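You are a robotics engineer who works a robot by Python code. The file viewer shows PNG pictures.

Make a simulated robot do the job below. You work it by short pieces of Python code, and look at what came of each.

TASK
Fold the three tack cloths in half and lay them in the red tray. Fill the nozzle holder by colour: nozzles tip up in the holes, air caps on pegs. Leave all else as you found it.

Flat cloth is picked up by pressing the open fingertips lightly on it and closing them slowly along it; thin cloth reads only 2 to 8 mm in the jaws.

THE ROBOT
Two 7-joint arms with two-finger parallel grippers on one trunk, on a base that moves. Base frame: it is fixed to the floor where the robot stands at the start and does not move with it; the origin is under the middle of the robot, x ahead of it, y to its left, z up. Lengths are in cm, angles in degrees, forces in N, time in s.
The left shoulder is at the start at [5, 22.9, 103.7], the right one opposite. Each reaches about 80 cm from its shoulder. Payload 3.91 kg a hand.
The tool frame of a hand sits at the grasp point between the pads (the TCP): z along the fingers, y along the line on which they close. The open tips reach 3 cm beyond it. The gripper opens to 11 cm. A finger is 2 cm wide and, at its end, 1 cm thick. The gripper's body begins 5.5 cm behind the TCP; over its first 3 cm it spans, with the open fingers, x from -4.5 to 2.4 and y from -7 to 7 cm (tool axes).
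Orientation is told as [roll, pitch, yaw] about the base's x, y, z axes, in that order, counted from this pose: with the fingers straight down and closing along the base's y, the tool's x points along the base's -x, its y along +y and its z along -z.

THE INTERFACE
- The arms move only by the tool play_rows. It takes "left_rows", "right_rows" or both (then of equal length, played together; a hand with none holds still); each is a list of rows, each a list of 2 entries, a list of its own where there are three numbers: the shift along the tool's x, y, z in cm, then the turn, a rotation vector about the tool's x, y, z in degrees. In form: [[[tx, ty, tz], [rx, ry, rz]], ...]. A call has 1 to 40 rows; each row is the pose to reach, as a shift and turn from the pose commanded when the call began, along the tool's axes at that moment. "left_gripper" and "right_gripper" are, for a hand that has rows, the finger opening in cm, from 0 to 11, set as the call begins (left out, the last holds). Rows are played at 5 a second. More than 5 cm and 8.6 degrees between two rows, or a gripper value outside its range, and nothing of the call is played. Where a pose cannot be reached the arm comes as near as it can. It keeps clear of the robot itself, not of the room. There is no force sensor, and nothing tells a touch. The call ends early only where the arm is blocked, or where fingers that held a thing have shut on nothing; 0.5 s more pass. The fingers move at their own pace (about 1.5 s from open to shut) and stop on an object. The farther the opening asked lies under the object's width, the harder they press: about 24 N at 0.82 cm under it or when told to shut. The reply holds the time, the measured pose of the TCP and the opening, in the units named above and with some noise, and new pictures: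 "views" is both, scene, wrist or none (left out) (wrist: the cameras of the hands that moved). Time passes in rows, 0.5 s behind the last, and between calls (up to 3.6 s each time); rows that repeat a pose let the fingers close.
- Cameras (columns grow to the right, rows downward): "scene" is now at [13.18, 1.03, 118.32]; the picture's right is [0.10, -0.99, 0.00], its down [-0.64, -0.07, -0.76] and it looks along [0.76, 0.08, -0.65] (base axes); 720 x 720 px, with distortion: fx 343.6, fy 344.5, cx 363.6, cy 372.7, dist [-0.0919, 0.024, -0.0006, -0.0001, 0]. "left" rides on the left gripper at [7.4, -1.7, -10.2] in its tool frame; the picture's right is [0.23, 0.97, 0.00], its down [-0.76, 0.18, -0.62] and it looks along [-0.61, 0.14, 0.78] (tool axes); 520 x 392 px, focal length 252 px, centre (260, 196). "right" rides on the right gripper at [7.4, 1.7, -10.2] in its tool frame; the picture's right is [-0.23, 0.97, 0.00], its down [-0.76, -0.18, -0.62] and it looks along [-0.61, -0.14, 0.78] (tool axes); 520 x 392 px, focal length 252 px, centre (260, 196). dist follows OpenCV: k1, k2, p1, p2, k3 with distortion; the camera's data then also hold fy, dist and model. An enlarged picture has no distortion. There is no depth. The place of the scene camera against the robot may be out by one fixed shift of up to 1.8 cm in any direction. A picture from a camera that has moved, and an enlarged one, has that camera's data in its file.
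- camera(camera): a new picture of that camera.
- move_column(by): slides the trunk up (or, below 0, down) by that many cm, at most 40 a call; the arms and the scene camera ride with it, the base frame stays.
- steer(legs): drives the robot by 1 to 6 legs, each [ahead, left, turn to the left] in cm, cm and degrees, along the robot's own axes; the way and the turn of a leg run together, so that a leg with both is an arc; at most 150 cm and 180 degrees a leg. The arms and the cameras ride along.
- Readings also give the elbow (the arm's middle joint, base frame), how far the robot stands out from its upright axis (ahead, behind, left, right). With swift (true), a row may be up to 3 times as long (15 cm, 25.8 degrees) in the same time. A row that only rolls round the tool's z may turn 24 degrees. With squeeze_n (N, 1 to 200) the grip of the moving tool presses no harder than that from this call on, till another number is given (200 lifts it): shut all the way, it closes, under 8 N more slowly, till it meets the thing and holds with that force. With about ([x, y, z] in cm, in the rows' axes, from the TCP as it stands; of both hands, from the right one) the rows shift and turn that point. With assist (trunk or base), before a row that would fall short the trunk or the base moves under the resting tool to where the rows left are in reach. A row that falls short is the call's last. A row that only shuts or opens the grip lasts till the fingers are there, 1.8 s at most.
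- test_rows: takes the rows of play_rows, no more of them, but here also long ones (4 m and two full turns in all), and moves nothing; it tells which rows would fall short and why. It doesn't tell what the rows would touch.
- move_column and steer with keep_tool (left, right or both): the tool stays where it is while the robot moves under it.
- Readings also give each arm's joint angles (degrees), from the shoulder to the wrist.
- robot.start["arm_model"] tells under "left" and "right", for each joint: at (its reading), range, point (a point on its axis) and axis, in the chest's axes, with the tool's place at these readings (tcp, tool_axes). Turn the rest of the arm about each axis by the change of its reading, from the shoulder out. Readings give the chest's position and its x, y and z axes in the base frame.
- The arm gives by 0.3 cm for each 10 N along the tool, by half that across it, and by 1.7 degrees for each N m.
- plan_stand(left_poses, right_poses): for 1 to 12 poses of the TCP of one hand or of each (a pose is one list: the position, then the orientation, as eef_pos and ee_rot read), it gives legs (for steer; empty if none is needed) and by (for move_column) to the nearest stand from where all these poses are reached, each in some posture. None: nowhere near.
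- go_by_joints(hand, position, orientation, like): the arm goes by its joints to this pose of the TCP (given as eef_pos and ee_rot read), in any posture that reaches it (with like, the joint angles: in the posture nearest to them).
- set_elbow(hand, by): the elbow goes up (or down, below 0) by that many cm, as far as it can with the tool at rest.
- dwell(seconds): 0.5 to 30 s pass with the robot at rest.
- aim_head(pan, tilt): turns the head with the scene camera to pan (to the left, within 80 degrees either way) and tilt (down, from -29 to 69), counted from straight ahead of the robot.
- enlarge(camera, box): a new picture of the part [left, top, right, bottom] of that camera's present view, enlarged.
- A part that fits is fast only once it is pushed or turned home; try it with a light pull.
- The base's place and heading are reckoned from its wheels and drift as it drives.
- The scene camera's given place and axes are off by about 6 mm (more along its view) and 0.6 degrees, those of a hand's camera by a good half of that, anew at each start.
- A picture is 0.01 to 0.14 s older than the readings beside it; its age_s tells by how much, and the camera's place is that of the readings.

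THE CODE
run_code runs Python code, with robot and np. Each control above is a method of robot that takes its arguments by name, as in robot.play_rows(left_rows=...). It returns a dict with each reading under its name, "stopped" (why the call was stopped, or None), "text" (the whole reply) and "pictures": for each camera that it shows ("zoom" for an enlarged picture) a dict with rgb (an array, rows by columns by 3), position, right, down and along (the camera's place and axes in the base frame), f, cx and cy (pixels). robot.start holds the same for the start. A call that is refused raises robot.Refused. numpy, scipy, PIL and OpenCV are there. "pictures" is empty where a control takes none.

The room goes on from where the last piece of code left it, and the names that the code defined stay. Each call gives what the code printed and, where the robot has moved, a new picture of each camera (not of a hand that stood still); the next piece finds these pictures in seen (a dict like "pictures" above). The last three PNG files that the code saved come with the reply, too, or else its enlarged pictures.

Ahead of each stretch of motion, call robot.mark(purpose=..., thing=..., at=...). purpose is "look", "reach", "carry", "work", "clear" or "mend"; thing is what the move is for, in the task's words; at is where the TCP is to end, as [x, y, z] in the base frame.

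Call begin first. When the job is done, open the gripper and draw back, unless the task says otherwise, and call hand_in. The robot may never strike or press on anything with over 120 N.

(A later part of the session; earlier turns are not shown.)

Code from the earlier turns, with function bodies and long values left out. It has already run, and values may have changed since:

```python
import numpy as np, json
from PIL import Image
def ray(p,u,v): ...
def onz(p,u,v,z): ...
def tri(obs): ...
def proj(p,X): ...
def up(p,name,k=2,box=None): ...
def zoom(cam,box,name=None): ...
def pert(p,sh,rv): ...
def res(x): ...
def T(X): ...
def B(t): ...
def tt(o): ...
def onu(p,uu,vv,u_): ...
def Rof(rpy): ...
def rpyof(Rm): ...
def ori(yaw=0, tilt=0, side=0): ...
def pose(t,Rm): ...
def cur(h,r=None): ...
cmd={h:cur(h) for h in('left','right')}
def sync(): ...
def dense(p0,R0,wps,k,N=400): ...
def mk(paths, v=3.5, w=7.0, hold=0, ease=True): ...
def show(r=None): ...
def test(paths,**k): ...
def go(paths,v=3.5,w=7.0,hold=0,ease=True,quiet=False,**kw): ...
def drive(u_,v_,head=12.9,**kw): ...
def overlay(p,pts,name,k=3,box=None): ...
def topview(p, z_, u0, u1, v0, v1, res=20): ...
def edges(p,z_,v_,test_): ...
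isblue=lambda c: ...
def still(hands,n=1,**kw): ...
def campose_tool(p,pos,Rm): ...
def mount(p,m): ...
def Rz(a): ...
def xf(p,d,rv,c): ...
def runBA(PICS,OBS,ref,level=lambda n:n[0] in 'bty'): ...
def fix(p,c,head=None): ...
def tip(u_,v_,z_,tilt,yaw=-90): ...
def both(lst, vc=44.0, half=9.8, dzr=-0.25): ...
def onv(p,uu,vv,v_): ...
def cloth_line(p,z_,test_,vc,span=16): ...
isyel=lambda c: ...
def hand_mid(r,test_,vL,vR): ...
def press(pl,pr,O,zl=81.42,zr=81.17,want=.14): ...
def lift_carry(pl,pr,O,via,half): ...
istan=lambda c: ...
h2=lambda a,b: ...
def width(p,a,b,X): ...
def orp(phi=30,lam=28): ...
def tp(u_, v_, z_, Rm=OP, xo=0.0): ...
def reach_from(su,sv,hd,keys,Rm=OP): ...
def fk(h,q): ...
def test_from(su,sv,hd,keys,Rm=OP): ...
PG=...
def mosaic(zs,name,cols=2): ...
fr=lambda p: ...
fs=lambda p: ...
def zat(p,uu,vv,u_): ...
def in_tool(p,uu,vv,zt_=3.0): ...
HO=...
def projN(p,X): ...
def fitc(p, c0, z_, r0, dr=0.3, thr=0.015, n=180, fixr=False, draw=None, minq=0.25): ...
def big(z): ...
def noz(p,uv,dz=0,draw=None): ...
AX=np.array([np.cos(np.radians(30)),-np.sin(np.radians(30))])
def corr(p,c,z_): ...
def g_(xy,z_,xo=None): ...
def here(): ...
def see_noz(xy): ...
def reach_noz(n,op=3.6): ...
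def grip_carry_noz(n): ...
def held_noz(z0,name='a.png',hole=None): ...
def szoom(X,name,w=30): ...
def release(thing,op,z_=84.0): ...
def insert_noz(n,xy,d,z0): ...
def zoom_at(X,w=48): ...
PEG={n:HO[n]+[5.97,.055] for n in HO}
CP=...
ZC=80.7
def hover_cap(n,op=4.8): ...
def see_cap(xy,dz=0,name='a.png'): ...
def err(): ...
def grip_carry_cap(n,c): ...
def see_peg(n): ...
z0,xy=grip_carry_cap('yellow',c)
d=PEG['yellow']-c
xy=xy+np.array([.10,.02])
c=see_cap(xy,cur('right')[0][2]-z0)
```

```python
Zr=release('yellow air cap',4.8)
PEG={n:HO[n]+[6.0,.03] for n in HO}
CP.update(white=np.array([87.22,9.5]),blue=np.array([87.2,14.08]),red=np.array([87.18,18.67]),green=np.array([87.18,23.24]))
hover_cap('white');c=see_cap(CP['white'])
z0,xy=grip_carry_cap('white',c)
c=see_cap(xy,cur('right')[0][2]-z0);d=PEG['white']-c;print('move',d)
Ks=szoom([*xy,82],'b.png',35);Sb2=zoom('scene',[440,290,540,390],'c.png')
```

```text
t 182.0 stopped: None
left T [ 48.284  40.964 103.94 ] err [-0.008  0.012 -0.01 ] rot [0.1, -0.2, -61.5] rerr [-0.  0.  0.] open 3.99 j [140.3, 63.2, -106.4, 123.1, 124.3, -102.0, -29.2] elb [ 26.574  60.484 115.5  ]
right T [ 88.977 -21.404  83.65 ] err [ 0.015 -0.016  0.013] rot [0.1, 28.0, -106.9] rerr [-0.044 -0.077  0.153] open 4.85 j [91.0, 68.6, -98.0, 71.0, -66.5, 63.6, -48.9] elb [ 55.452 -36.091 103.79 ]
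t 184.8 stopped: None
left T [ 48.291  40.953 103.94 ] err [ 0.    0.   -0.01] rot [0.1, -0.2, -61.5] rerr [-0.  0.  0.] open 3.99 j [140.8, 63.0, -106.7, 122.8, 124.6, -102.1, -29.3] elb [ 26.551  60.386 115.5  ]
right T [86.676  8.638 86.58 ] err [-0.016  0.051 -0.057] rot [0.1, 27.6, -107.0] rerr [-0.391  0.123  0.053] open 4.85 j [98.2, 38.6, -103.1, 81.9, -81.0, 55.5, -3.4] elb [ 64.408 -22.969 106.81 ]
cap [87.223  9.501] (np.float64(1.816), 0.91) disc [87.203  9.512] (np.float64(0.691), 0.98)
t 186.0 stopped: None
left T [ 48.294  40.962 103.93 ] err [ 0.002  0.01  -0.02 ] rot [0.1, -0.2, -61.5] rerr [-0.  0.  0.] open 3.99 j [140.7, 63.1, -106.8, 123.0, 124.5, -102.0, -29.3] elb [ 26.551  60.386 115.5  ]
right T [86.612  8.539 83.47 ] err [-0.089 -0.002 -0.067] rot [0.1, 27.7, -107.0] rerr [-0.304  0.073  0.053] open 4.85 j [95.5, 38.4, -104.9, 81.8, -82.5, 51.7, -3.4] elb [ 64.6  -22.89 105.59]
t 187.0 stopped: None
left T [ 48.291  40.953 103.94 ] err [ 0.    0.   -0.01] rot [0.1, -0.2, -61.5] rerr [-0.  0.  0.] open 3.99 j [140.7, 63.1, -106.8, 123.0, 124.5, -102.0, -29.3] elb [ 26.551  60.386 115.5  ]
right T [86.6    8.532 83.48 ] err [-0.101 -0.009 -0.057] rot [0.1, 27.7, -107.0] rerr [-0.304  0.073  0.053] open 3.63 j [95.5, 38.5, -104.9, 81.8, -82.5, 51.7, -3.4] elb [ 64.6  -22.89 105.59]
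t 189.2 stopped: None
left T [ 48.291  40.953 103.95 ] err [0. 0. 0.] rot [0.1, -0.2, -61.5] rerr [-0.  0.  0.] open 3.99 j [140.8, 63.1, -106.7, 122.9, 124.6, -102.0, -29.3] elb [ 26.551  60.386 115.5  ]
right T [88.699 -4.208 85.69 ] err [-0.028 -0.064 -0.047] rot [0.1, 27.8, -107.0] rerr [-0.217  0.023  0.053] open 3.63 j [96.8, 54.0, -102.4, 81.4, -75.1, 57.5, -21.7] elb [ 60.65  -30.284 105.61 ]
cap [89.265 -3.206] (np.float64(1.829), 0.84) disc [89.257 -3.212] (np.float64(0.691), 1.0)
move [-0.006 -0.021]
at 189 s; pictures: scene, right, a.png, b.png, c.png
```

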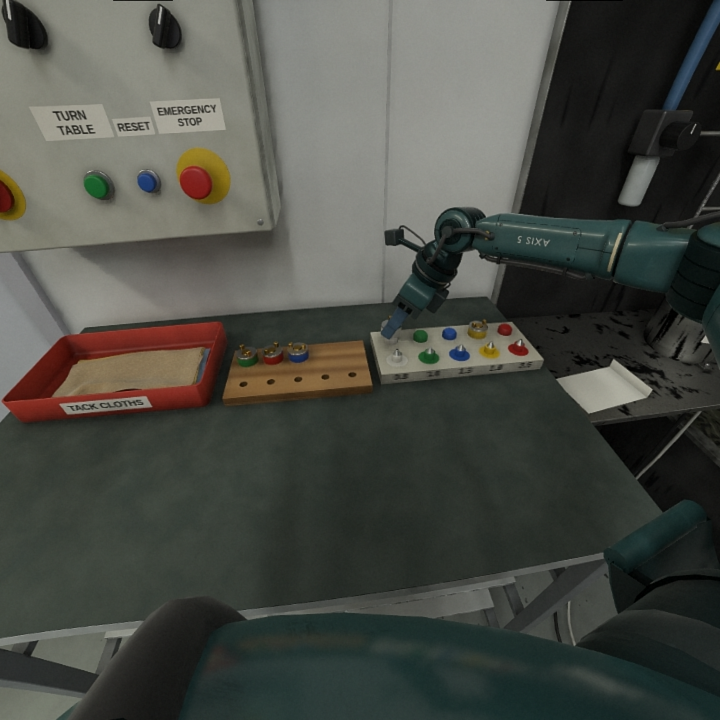

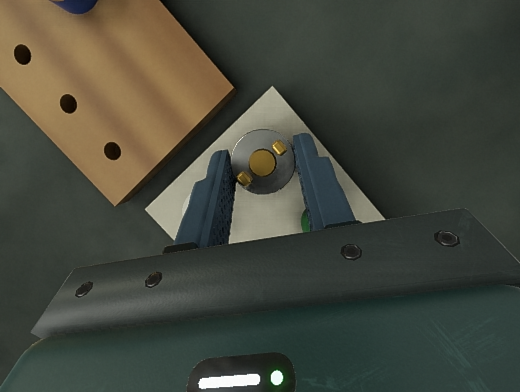

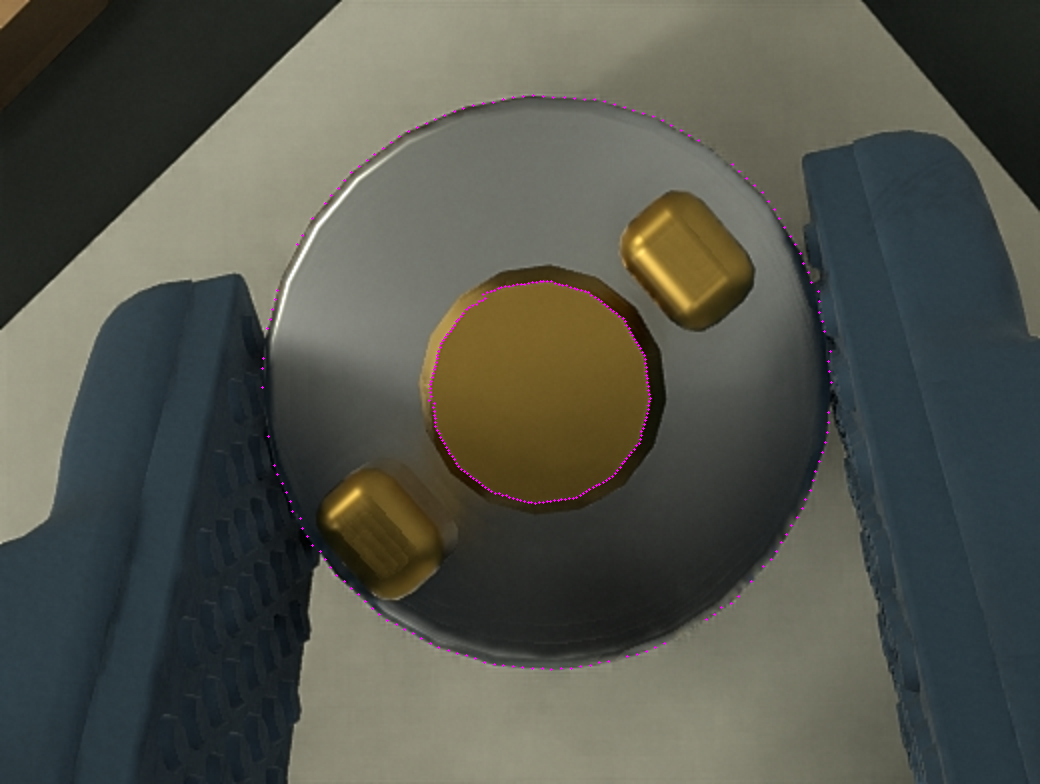

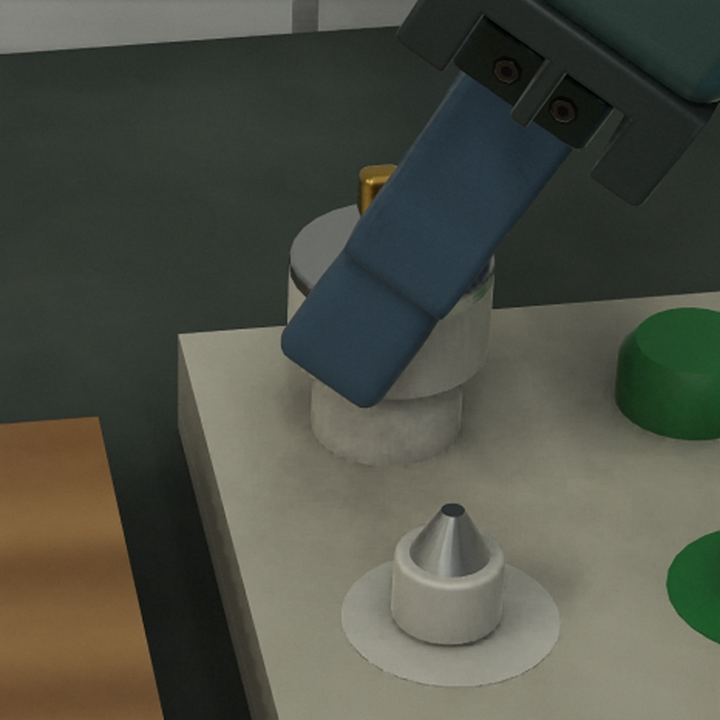

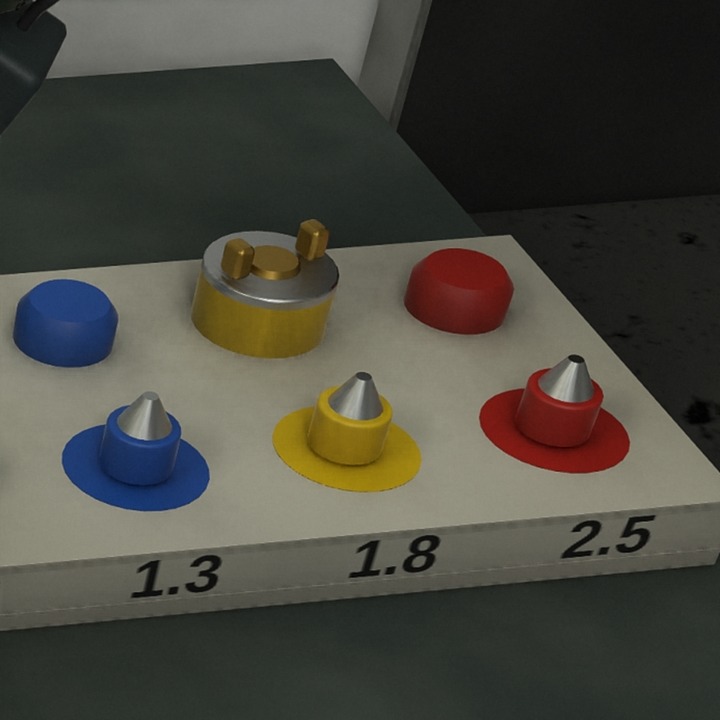

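```python
def seat_cap(n,xy,d,z0):
    xy=xy+d
    r=go({'right':[g_(xy,ZC+1.8),g_(xy,ZC+.25)]},v=.55)
    up_=cur('right')[0][2]-z0;print('seated at',round(up_,2),'give',round(err()[2],2))
    assert r['stopped'] is None and r['right_opening']>3.2 and up_<.52
    see_cap(xy,up_)
    release(n+' air cap',4.8)
def do_cap(n):
    hover_cap(n);c=see_cap(CP[n])
    z0,xy=grip_carry_cap(n,c)
    c=see_cap(xy,cur('right')[0][2]-z0);d=PEG[n]-c;print('move',d)
    szoom([*xy,82],'b.png',35);return xy,d,z0
seat_cap('white',xy,d,z0)
xy,d,z0=do_cap('blue');see_peg('green')
```

```text
t 190.6 stopped: None
left T [ 48.282  40.955 103.95 ] err [-0.01   0.002  0.   ] rot [0.1, -0.2, -61.5] rerr [-0.  0.  0.] open 3.99 j [140.8, 63.1, -106.7, 122.9, 124.6, -102.0, -29.3] elb [ 26.551  60.386 115.5  ]
right T [88.701 -4.157 83.91 ] err [-0.021  0.007  0.123] rot [0.1, 27.9, -107.0] rerr [-0.131 -0.027  0.053] open 3.63 j [94.8, 53.8, -102.7, 81.1, -75.6, 55.4, -22.1] elb [ 60.797 -30.226 104.92 ]
seated at 0.43 give 0.12
cap [89.247 -3.17 ] (np.float64(1.787), 0.74) disc [89.282 -3.179] (np.float64(0.693), 0.99)
t 191.2 stopped: None
left T [ 48.282  40.955 103.94 ] err [-0.01   0.002 -0.01 ] rot [0.1, -0.2, -61.5] rerr [-0.  0.  0.] open 3.99 j [140.8, 63.1, -106.7, 122.9, 124.6, -102.0, -29.3] elb [ 26.551  60.386 115.5  ]
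right T [88.732 -4.154 83.79 ] err [0.01  0.01  0.003] rot [0.1, 27.9, -107.0] rerr [-0.131 -0.027  0.053] open 4.85 j [94.6, 53.8, -102.7, 81.1, -75.7, 55.3, -22.1] elb [ 60.792 -30.245 104.8  ]
t 193.3 stopped: None
left T [ 48.289  40.943 103.95 ] err [-0.002 -0.01   0.   ] rot [0.1, -0.2, -61.5] rerr [-0.  0.  0.] open 3.99 j [140.7, 63.1, -106.8, 123.0, 124.5, -101.9, -29.3] elb [ 26.544  60.398 115.59 ]
right T [86.535 13.174 86.55 ] err [-0.137  0.007 -0.087] rot [0.2, 27.7, -107.0] rerr [-0.348 -0.003  0.007] open 4.85 j [97.7, 31.5, -103.2, 77.7, -81.8, 54.9, 0.1] elb [ 65.561 -19.232 107.01 ]
cap [87.229 14.087] (np.float64(1.817), 0.84) disc [87.212 14.095] (np.float64(0.692), 1.0)
t 194.4 stopped: None
left T [ 48.291  40.953 103.94 ] err [ 0.    0.   -0.01] rot [0.1, -0.2, -61.5] rerr [-0.  0.  0.] open 3.99 j [140.7, 63.2, -106.8, 123.0, 124.5, -101.9, -29.3] elb [ 26.559  60.508 115.5  ]
right T [86.748 13.207 83.47 ] err [-0.082  0.037 -0.067] rot [0.1, 27.7, -107.0] rerr [-0.304  0.073  0.053] open 4.85 j [94.5, 31.0, -103.9, 76.7, -83.4, 51.9, -0.4] elb [ 65.726 -18.962 105.5  ]
t 195.6 stopped: None
left T [ 48.291  40.953 103.94 ] err [ 0.    0.   -0.01] rot [0.1, -0.2, -61.5] rerr [-0.  0.  0.] open 3.99 j [140.7, 63.1, -106.8, 123.0, 124.5, -101.9, -29.3] elb [ 26.56   60.425 115.48 ]
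right T [86.75  13.217 83.48 ] err [-0.08   0.047 -0.057] rot [0.1, 27.7, -107.0] rerr [-0.304  0.073  0.053] open 3.56 j [94.5, 31.0, -103.9, 76.7, -83.4, 51.9, -0.4] elb [ 65.726 -18.962 105.5  ]
t 199.1 stopped: None
left T [ 48.282  40.955 103.95 ] err [-0.01   0.002  0.   ] rot [0.1, -0.2, -61.5] rerr [-0.  0.  0.] open 3.99 j [140.7, 63.1, -106.8, 123.0, 124.5, -102.0, -29.3] elb [ 26.56   60.425 115.48 ]
right T [ 88.868 -15.655  85.76 ] err [ 0.036 -0.001  0.023] rot [0.1, 28.1, -106.9] rerr [ 0.043 -0.126  0.153] open 3.56 j [95.9, 65.4, -100.8, 77.1, -69.4, 62.4, -38.6] elb [ 56.72  -34.945 104.91 ]
cap [ 89.333 -14.801] (np.float64(1.814), 0.81) disc [ 89.334 -14.786] (np.float64(0.693), 1.0)
move [0.026 0.054]
green peg seen - assumed [0.044 0.025] (np.float64(1.094), 0.86)
at 199 s; pictures: scene, right, a.png, b.png
```

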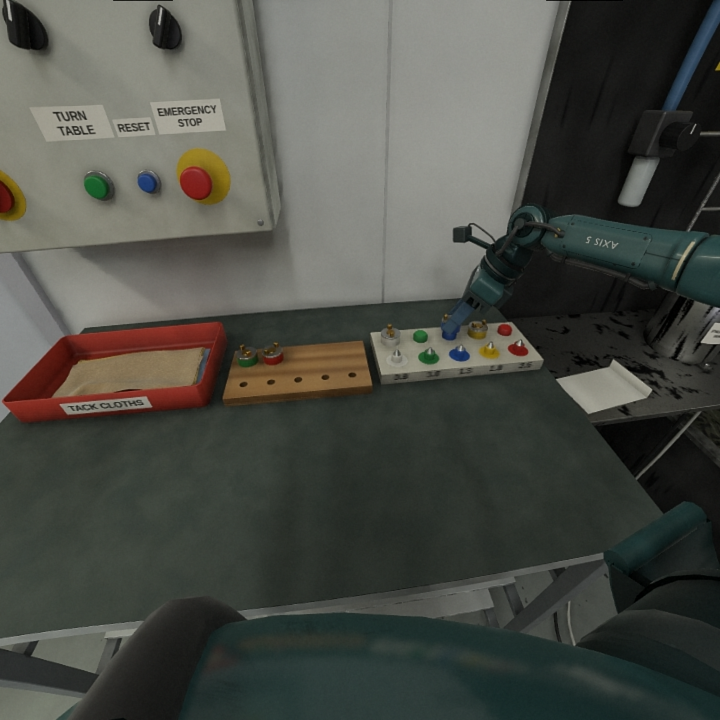

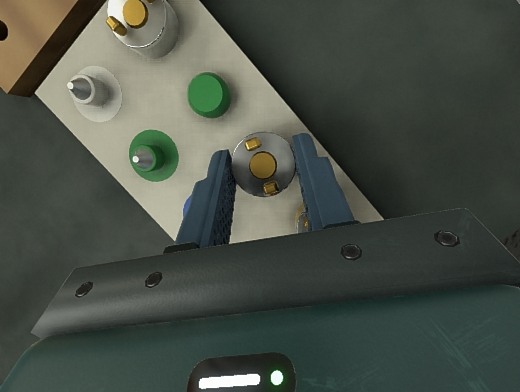

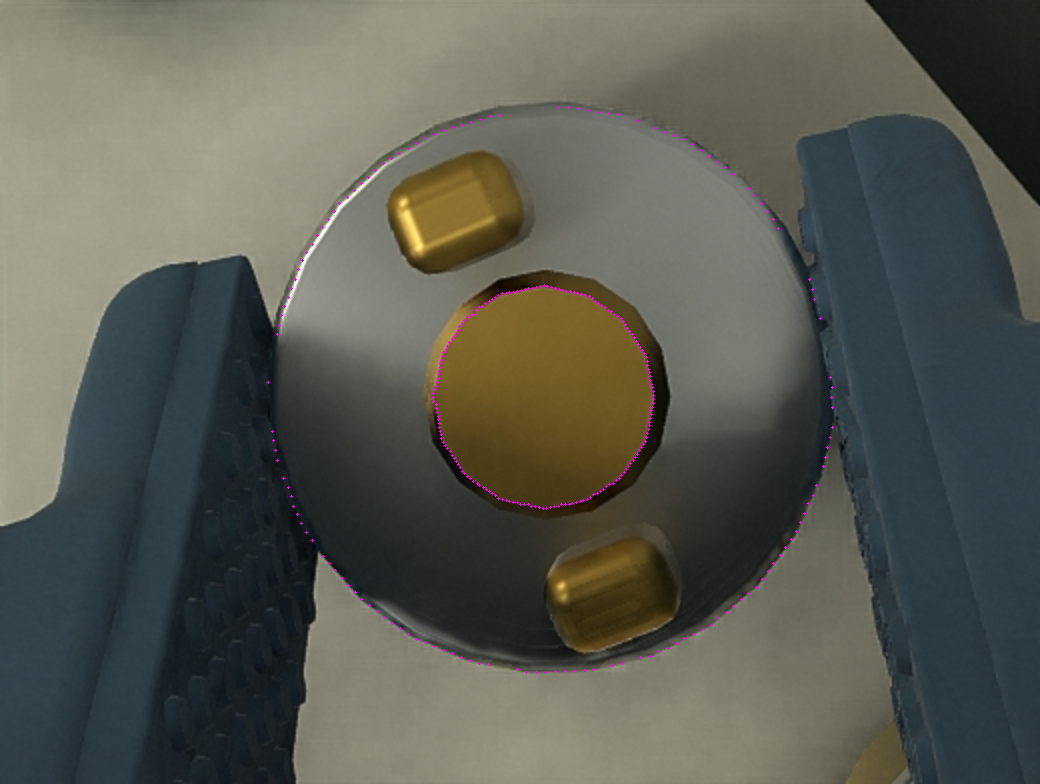

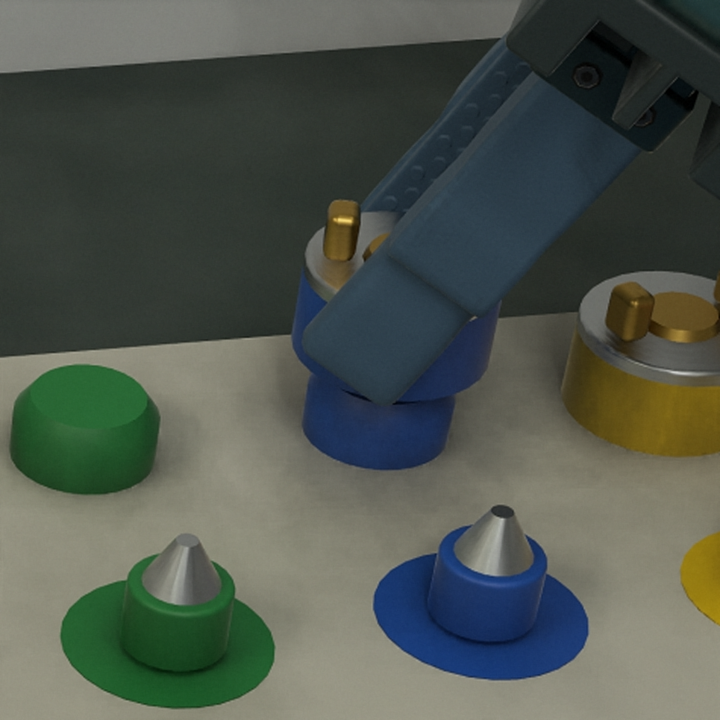

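```python
seat_cap('blue',xy,d,z0)
CP.update(red=np.array([87.22,18.67]),green=np.array([87.23,23.25]))
hover_cap('red');Sx=zoom('scene',[160,130,400,370],'c.png');c=see_cap(CP['red'])
z0,xy=grip_carry_cap('red',c)
c=see_cap(xy,cur('right')[0][2]-z0);d=PEG['red']-c;print('move',d)
Ks=szoom([*xy,82],'b.png',35)
```

```text
t 200.4 stopped: None
left T [ 48.282  40.955 103.95 ] err [-0.01   0.002  0.   ] rot [0.1, -0.2, -61.5] rerr [-0.  0.  0.] open 3.99 j [140.7, 63.1, -106.8, 123.0, 124.5, -102.0, -29.3] elb [ 26.56   60.425 115.48 ]
right T [ 88.881 -15.596  83.91 ] err [0.023 0.004 0.123] rot [0.1, 28.1, -107.0] rerr [ 0.043 -0.126  0.053] open 3.56 j [93.6, 65.1, -101.0, 76.8, -69.3, 60.1, -39.4] elb [ 56.828 -34.877 104.29 ]
seated at 0.43 give 0.12
cap [ 89.327 -14.721] (np.float64(1.786), 0.79) disc [ 89.363 -14.733] (np.float64(0.694), 1.0)
t 201.0 stopped: None
left T [ 48.282  40.955 103.94 ] err [-0.01   0.002 -0.01 ] rot [0.1, -0.2, -61.5] rerr [-0.  0.  0.] open 3.99 j [140.7, 63.1, -106.8, 123.0, 124.5, -102.0, -29.3] elb [ 26.56   60.425 115.48 ]
right T [ 88.867 -15.614  83.8  ] err [ 0.008 -0.013  0.013] rot [0.3, 27.6, -106.9] rerr [-0.479 -0.031  0.06 ] open 4.79 j [93.7, 64.9, -101.2, 76.9, -69.8, 60.2, -39.0] elb [ 56.88  -34.786 104.3  ]
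t 204.0 stopped: None
left T [ 48.291  40.953 103.94 ] err [ 0.    0.   -0.01] rot [0.1, -0.2, -61.5] rerr [-0.  0.  0.] open 3.99 j [140.7, 63.1, -106.8, 123.0, 124.5, -102.0, -29.3] elb [ 26.56   60.425 115.48 ]
right T [86.638 17.787 86.6  ] err [-0.055  0.031 -0.037] rot [0.1, 27.6, -107.1] rerr [-0.391  0.123 -0.047] open 4.79 j [97.5, 23.6, -103.4, 71.3, -81.0, 54.8, 1.7] elb [ 66.213 -15.042 107.01 ]
cap [87.232 18.688] (np.float64(1.817), 0.87) disc [87.212 18.698] (np.float64(0.692), 0.96)
t 205.2 stopped: None
left T [ 48.291  40.953 103.94 ] err [ 0.    0.   -0.01] rot [0.1, -0.2, -61.5] rerr [-0.  0.  0.] open 3.99 j [140.7, 63.1, -106.8, 123.0, 124.5, -102.0, -29.3] elb [ 26.56   60.425 115.48 ]
right T [86.723 17.757 83.42 ] err [-0.026  0.009 -0.117] rot [0.1, 27.7, -107.0] rerr [-0.304  0.073  0.053] open 4.79 j [94.4, 23.3, -104.4, 70.7, -82.8, 51.8, 1.6] elb [ 66.349 -14.898 105.5  ]
t 206.2 stopped: None
left T [ 48.291  40.953 103.94 ] err [ 0.    0.   -0.01] rot [0.1, -0.2, -61.5] rerr [-0.  0.  0.] open 3.99 j [140.7, 63.1, -106.8, 123.0, 124.5, -102.0, -29.3] elb [ 26.56   60.425 115.48 ]
right T [86.721 17.747 83.42 ] err [-0.028 -0.001 -0.117] rot [0.1, 27.7, -107.0] rerr [-0.304  0.073  0.053] open 3.6 j [94.4, 23.3, -104.3, 70.7, -82.8, 51.8, 1.6] elb [ 66.349 -14.898 105.5  ]
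t 210.8 stopped: None
left T [ 48.291  40.953 103.94 ] err [ 0.    0.   -0.01] rot [0.1, -0.2, -61.5] rerr [-0.  0.  0.] open 3.99 j [140.9, 63.0, -106.6, 122.7, 124.8, -102.2, -29.3] elb [ 26.563  60.394 115.4  ]
right T [ 88.987 -27.141  85.77 ] err [0.024 0.053 0.033] rot [-0.2, 27.6, -107.0] rerr [-0.258  0.353  0.193] open 3.56 j [94.5, 70.4, -98.6, 62.9, -63.6, 71.0, -57.3] elb [ 54.681 -36.724 104.19 ]
cap [ 89.495 -26.258] (np.float64(1.815), 0.81) disc [ 89.494 -26.239] (np.float64(0.693), 0.98)
move [-0.005 -0.031]
at 211 s; pictures: scene, right, c.png, a.png, b.png
```

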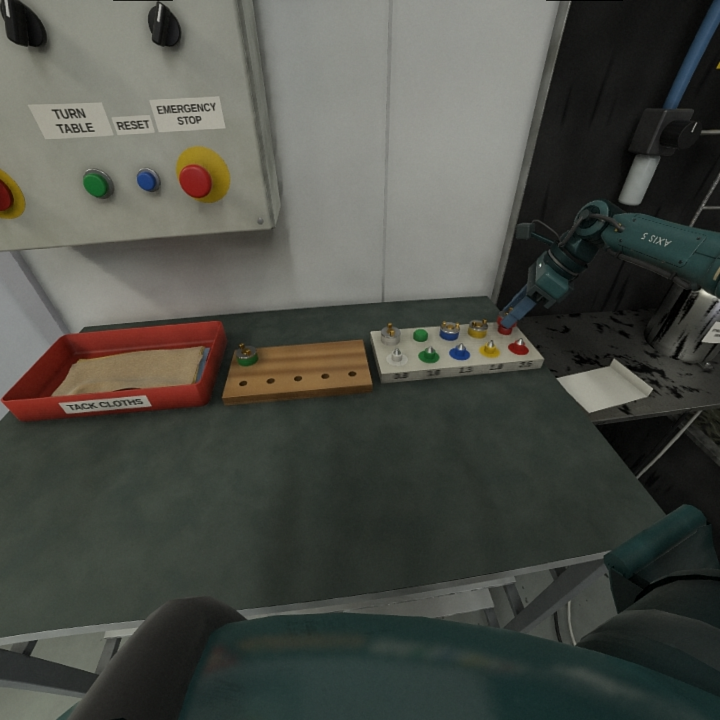

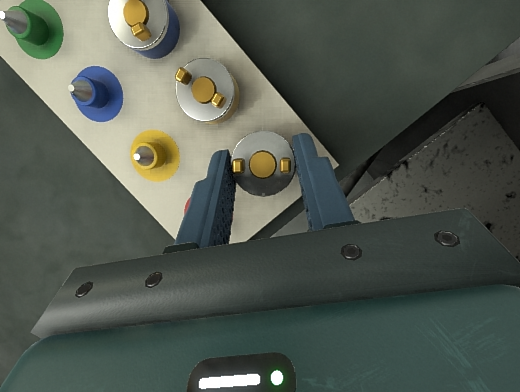

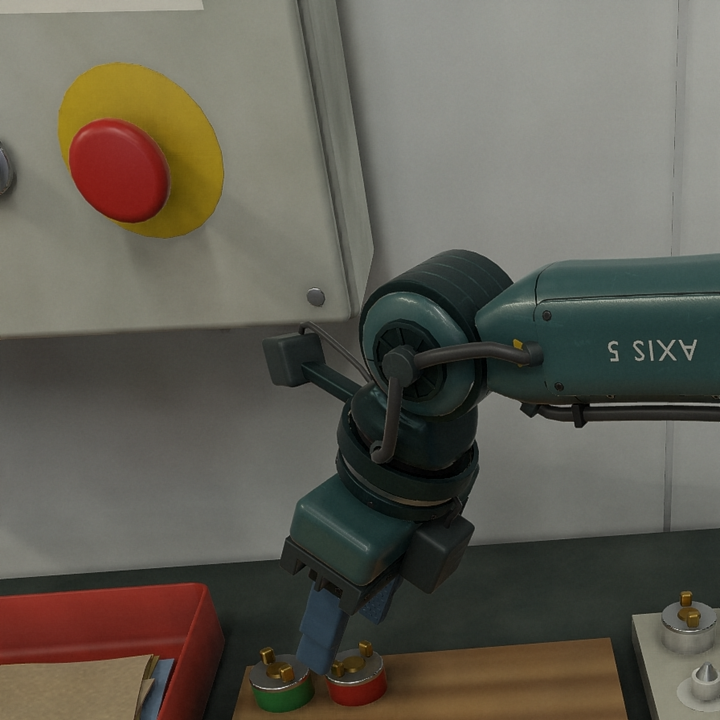

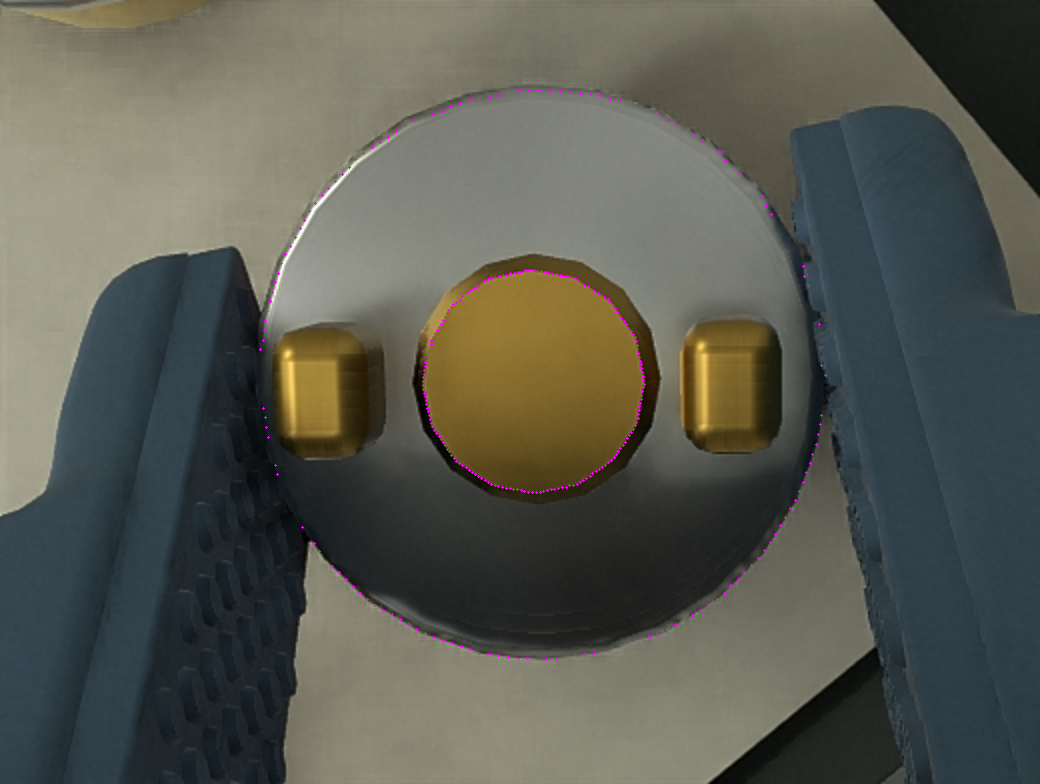

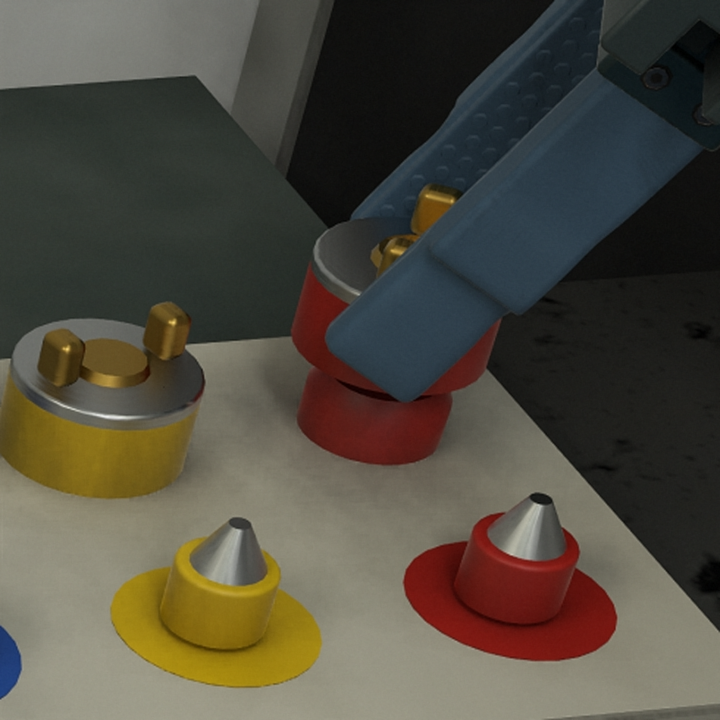

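```python
def seat_cap(n,xy,d,z0):
    xy=xy+d
    r=go({'right':[g_(xy,ZC+1.8),g_(xy,ZC+.22)]},v=.55)
    up_=cur('right')[0][2]-z0;print('seated at',round(up_,2),'give',round(err()[2],2))
    assert r['stopped'] is None and r['right_opening']>3.2 and up_<.58
    see_cap(xy,up_)
    release(n+' air cap',4.8)
seat_cap('red',xy,d,z0)
hover_cap('green');Sx=zoom('scene',[160,130,400,370],'c.png');c=see_cap(CP['green'])
z0,xy=grip_carry_cap('green',c)
c=see_cap(xy,cur('right')[0][2]-z0);d=PEG['green']-c;print('move',d)
Ks=szoom([*xy,82],'b.png',35)
```

```text
t 212.2 stopped: None
left T [ 48.291  40.953 103.94 ] err [ 0.    0.   -0.01] rot [0.1, -0.2, -61.5] rerr [-0.  0.  0.] open 3.99 j [140.7, 63.1, -106.8, 123.0, 124.5, -102.0, -29.3] elb [ 26.544  60.398 115.5  ]
right T [ 89.01  -27.218  83.89 ] err [0.052 0.007 0.133] rot [-0.2, 27.6, -107.1] rerr [-0.258  0.353  0.093] open 3.56 j [92.6, 70.1, -100.3, 62.4, -61.9, 68.0, -58.9] elb [ 54.823 -36.552 103.89 ]
seated at 0.47 give 0.13
cap [ 89.54  -26.321] (np.float64(1.789), 0.75) disc [ 89.53  -26.328] (np.float64(0.693), 0.98)
t 212.8 stopped: None
left T [ 48.291  40.953 103.94 ] err [ 0.    0.   -0.01] rot [0.1, -0.2, -61.5] rerr [-0.  0.  0.] open 3.99 j [140.7, 63.1, -106.8, 123.0, 124.5, -102.0, -29.3] elb [ 26.544  60.398 115.5  ]
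right T [ 89.012 -27.209  83.79 ] err [0.055 0.017 0.033] rot [-0.2, 27.7, -107.1] rerr [-0.171  0.303  0.093] open 4.79 j [92.5, 70.1, -100.2, 62.4, -61.9, 67.8, -58.9] elb [ 54.823 -36.552 103.89 ]
t 216.6 stopped: None
left T [ 48.291  40.953 103.95 ] err [0. 0. 0.] rot [0.1, -0.2, -61.5] rerr [-0.  0.  0.] open 3.99 j [140.7, 63.1, -106.8, 123.0, 124.5, -101.9, -29.3] elb [ 26.568  60.413 115.61 ]
right T [86.558 22.412 86.56 ] err [-0.144  0.075 -0.077] rot [0.2, 27.7, -107.1] rerr [-0.348 -0.003 -0.093] open 4.79 j [96.5, 15.3, -103.0, 63.3, -80.4, 55.2, 2.2] elb [ 66.311 -10.581 106.81 ]
cap [87.225 23.261] (np.float64(1.815), 0.84) disc [87.21  23.276] (np.float64(0.692), 0.98)
t 217.9 stopped: None
left T [ 48.291  40.953 103.94 ] err [ 0.    0.   -0.01] rot [0.1, -0.2, -61.5] rerr [-0.  0.  0.] open 3.99 j [140.7, 63.2, -106.8, 123.0, 124.5, -101.9, -29.3] elb [ 26.552  60.479 115.51 ]
right T [86.719 22.262 83.43 ] err [-0.116 -0.017 -0.107] rot [0.2, 27.7, -107.0] rerr [-0.348 -0.003  0.007] open 4.79 j [93.5, 15.2, -104.0, 62.8, -81.9, 52.3, 1.9] elb [ 66.433 -10.496 105.1  ]
t 218.8 stopped: None
left T [ 48.291  40.953 103.94 ] err [ 0.    0.   -0.01] rot [0.1, -0.2, -61.5] rerr [-0.  0.  0.] open 3.99 j [140.7, 63.2, -106.8, 123.0, 124.5, -101.9, -29.3] elb [ 26.552  60.479 115.51 ]
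right T [86.711 22.274 83.42 ] err [-0.123 -0.005 -0.117] rot [0.2, 27.8, -107.0] rerr [-0.262 -0.053  0.006] open 3.63 j [93.5, 15.2, -104.0, 62.8, -82.0, 52.3, 1.9] elb [ 66.433 -10.496 105.1  ]
t 222.5 stopped: None
left T [ 48.291  40.953 103.94 ] err [ 0.    0.   -0.01] rot [0.1, -0.2, -61.5] rerr [-0.  0.  0.] open 3.99 j [140.7, 63.1, -106.8, 123.0, 124.5, -102.0, -29.3] elb [ 26.556  60.406 115.5  ]
right T [88.744 -9.881 85.73 ] err [-0.049  0.012 -0.007] rot [0.1, 28.0, -107.0] rerr [-0.044 -0.077  0.053] open 3.63 j [96.5, 60.3, -101.8, 80.5, -72.4, 59.5, -29.6] elb [ 58.604 -33.037 105.19 ]
cap [89.288 -8.924] (np.float64(1.813), 0.79) disc [89.289 -8.909] (np.float64(0.692), 0.99)
move [ 0.031 -0.063]
at 222 s; pictures: scene, right, c.png, a.png, b.png
```

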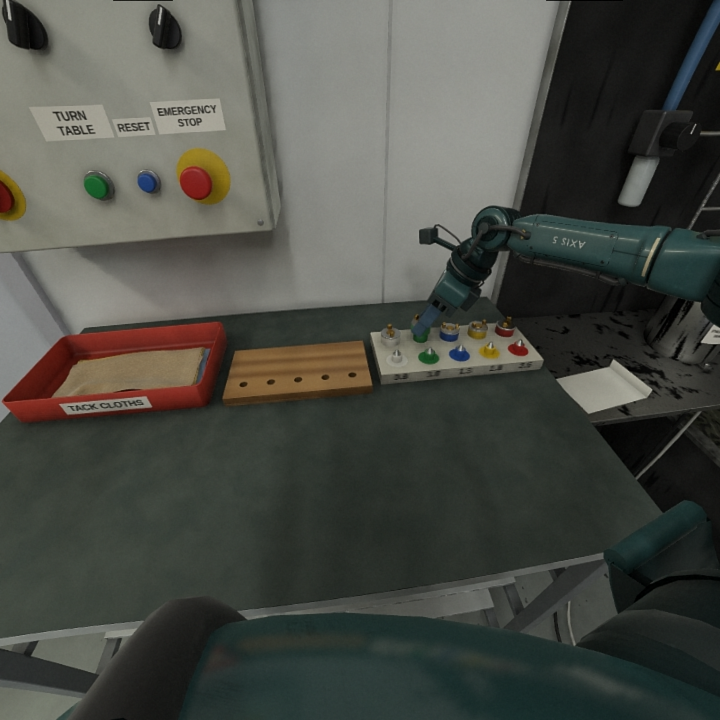

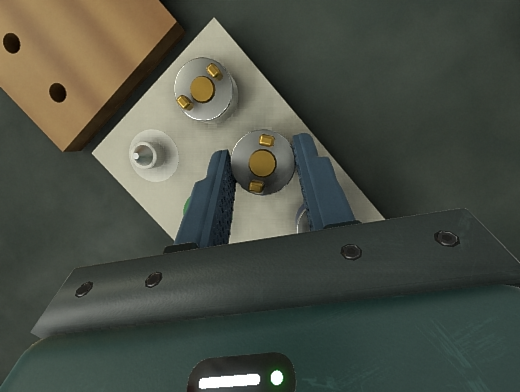

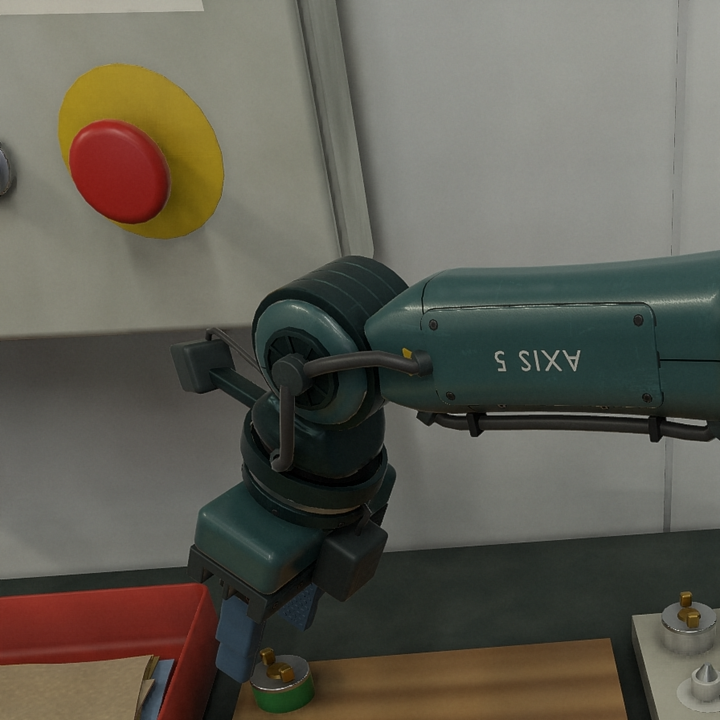

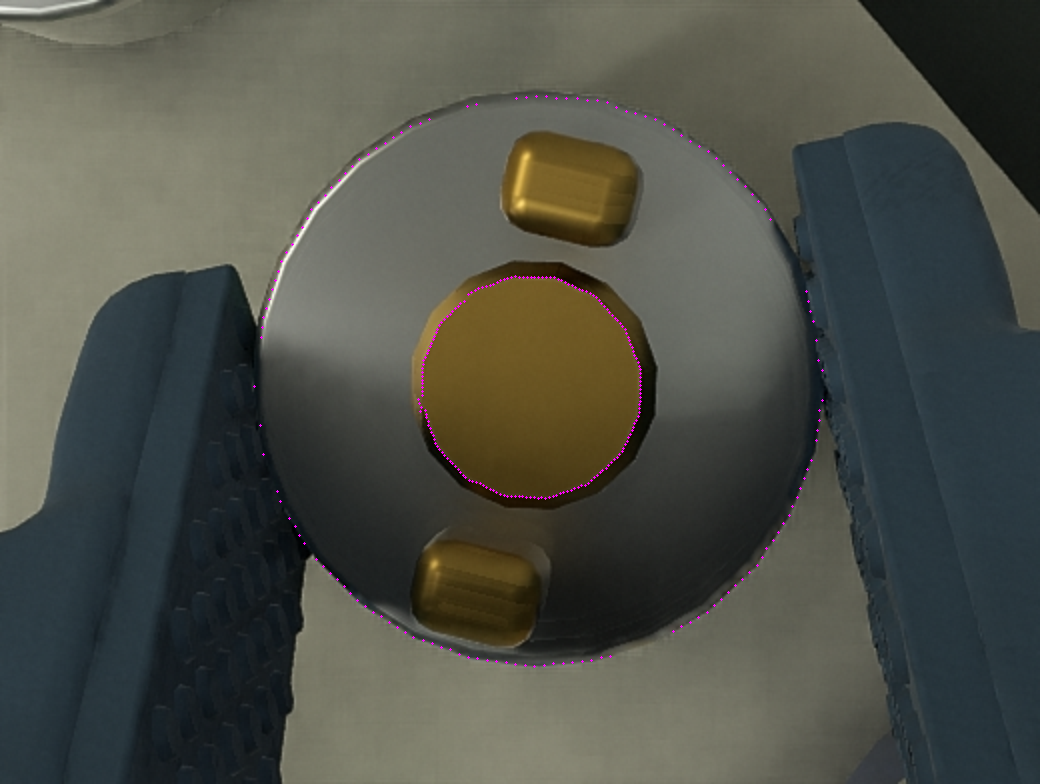

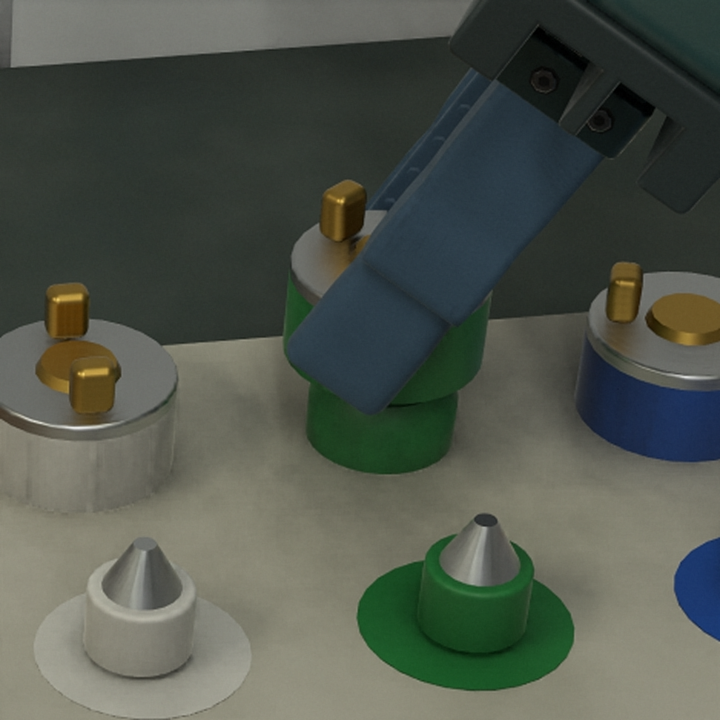

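```python
seat_cap('green',xy,d,z0)
h=here();end=tp(66,-19,96)
robot.mark(purpose='clear',thing='nozzle holder',at=[float(a) for a in end[0]])
r=go({'right':[g_(h[:2],84.5),g_(h[:2]+[-2,-1],88.5),end]},v=3.5)
zoom('scene',[365,280,550,465],'a.png');zoom('scene',[0,270,240,510],'b.png');zoom('scene',[0,0,290,290],'c.png')
```

```text
t 224.0 stopped: None
left T [ 48.282  40.955 103.95 ] err [-0.01   0.002  0.   ] rot [0.1, -0.2, -61.5] rerr [-0.  0.  0.] open 3.99 j [140.7, 63.1, -106.8, 123.0, 124.5, -102.0, -29.3] elb [ 26.556  60.406 115.5  ]
right T [ 88.838 -10.006  83.84 ] err [ 0.015 -0.048  0.083] rot [0.1, 28.0, -107.0] rerr [-0.044 -0.077  0.053] open 3.63 j [94.2, 60.1, -102.0, 79.9, -72.6, 57.3, -30.6] elb [ 58.743 -32.833 104.58 ]
seated at 0.42 give 0.08
cap [89.409 -9.021] (np.float64(1.807), 0.72) disc [89.395 -9.009] (np.float64(0.693), 0.98)
t 224.6 stopped: None
left T [ 48.282  40.955 103.94 ] err [-0.01   0.002 -0.01 ] rot [0.1, -0.2, -61.5] rerr [-0.  0.  0.] open 3.99 j [140.7, 63.1, -106.8, 123.0, 124.5, -102.0, -29.3] elb [ 26.556  60.406 115.5  ]
right T [88.831 -9.994 83.73 ] err [ 0.007 -0.036 -0.027] rot [0.1, 28.0, -107.0] rerr [-0.044 -0.077  0.053] open 4.82 j [94.1, 60.1, -102.0, 79.9, -72.6, 57.2, -30.6] elb [ 58.74  -32.843 104.48 ]
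t 227.4 stopped: None
left T [ 48.282  40.955 103.96 ] err [-0.01   0.002  0.01 ] rot [0.1, -0.2, -61.5] rerr [-0.  0.  0.] open 3.99 j [140.8, 63.1, -106.7, 122.9, 124.6, -102.0, -29.3] elb [ 26.556  60.406 115.5  ]
right T [ 65.288 -20.246  98.71 ] err [-0.008 -0.027  0.061] rot [0.2, 27.9, -106.9] rerr [-0.175 -0.103  0.106] open 4.82 j [120.1, 103.0, -90.0, 124.2, -68.7, 91.5, -18.5] elb [ 39.201 -43.038 101.08 ]
at 227 s; pictures: scene, right, a.png, b.png, c.png
```

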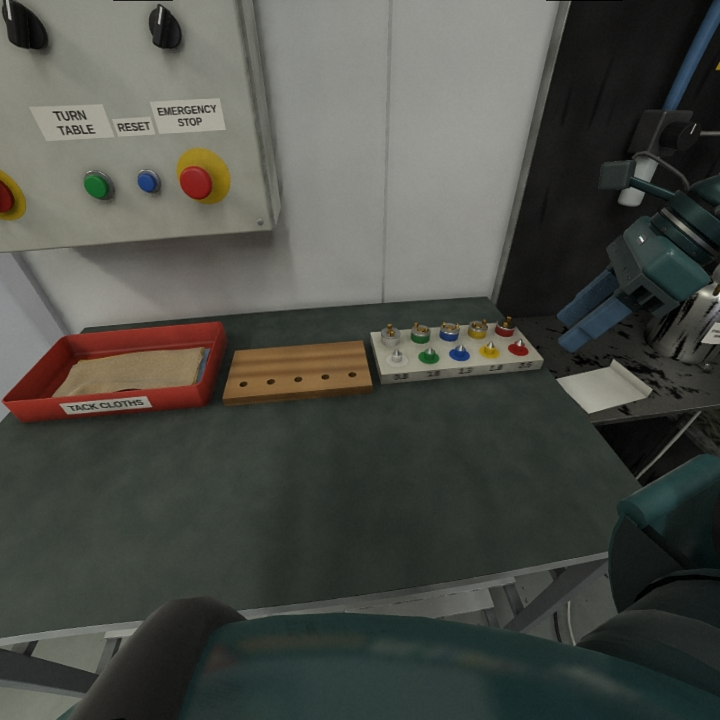

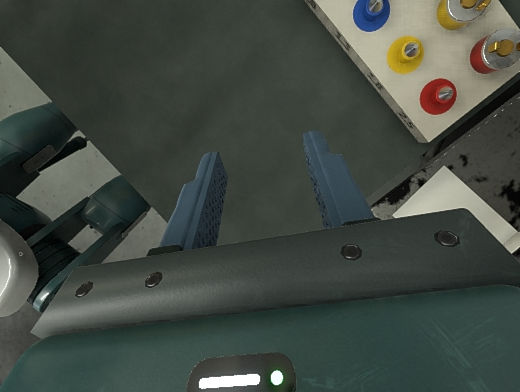

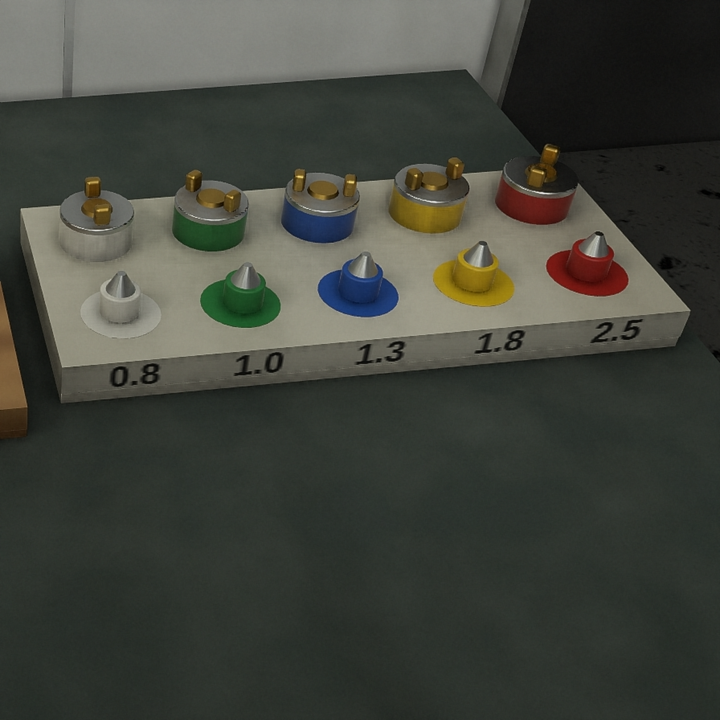

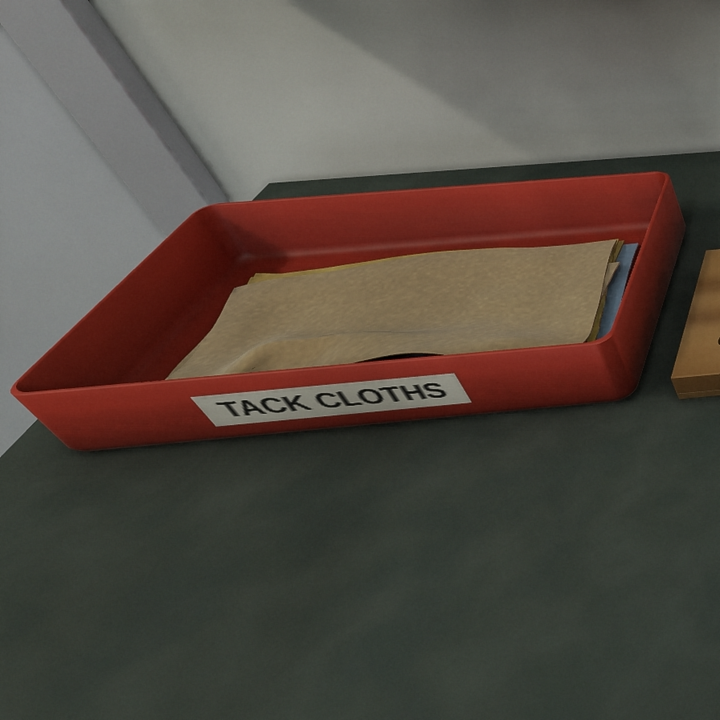

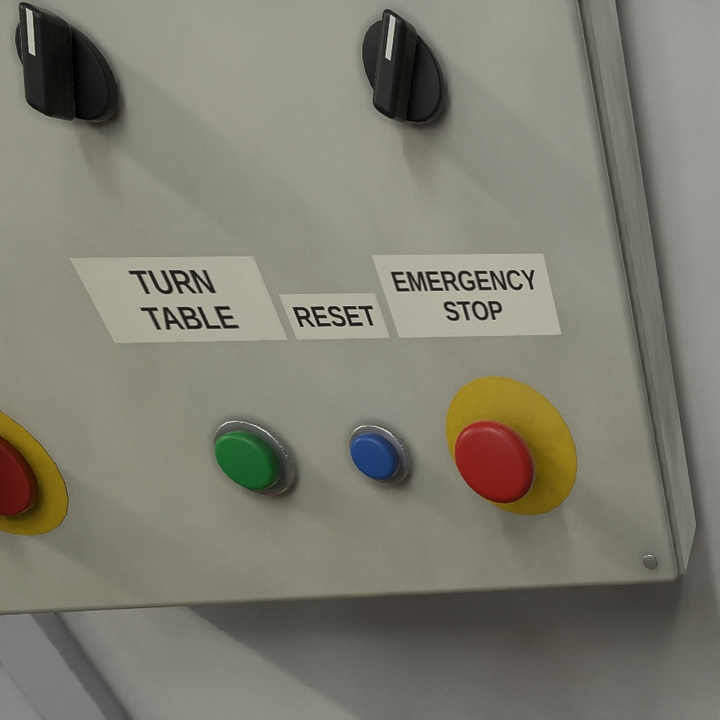

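```python
Ta=zoom('scene',[70,330,190,450],'a.png');Tb=zoom('left',[370,100,520,260],'b.png')
up(PG['left'],'c.png',6,(345,90,520,260))
```

```text
at 227 s; pictures: a.png, b.png, c.png
```

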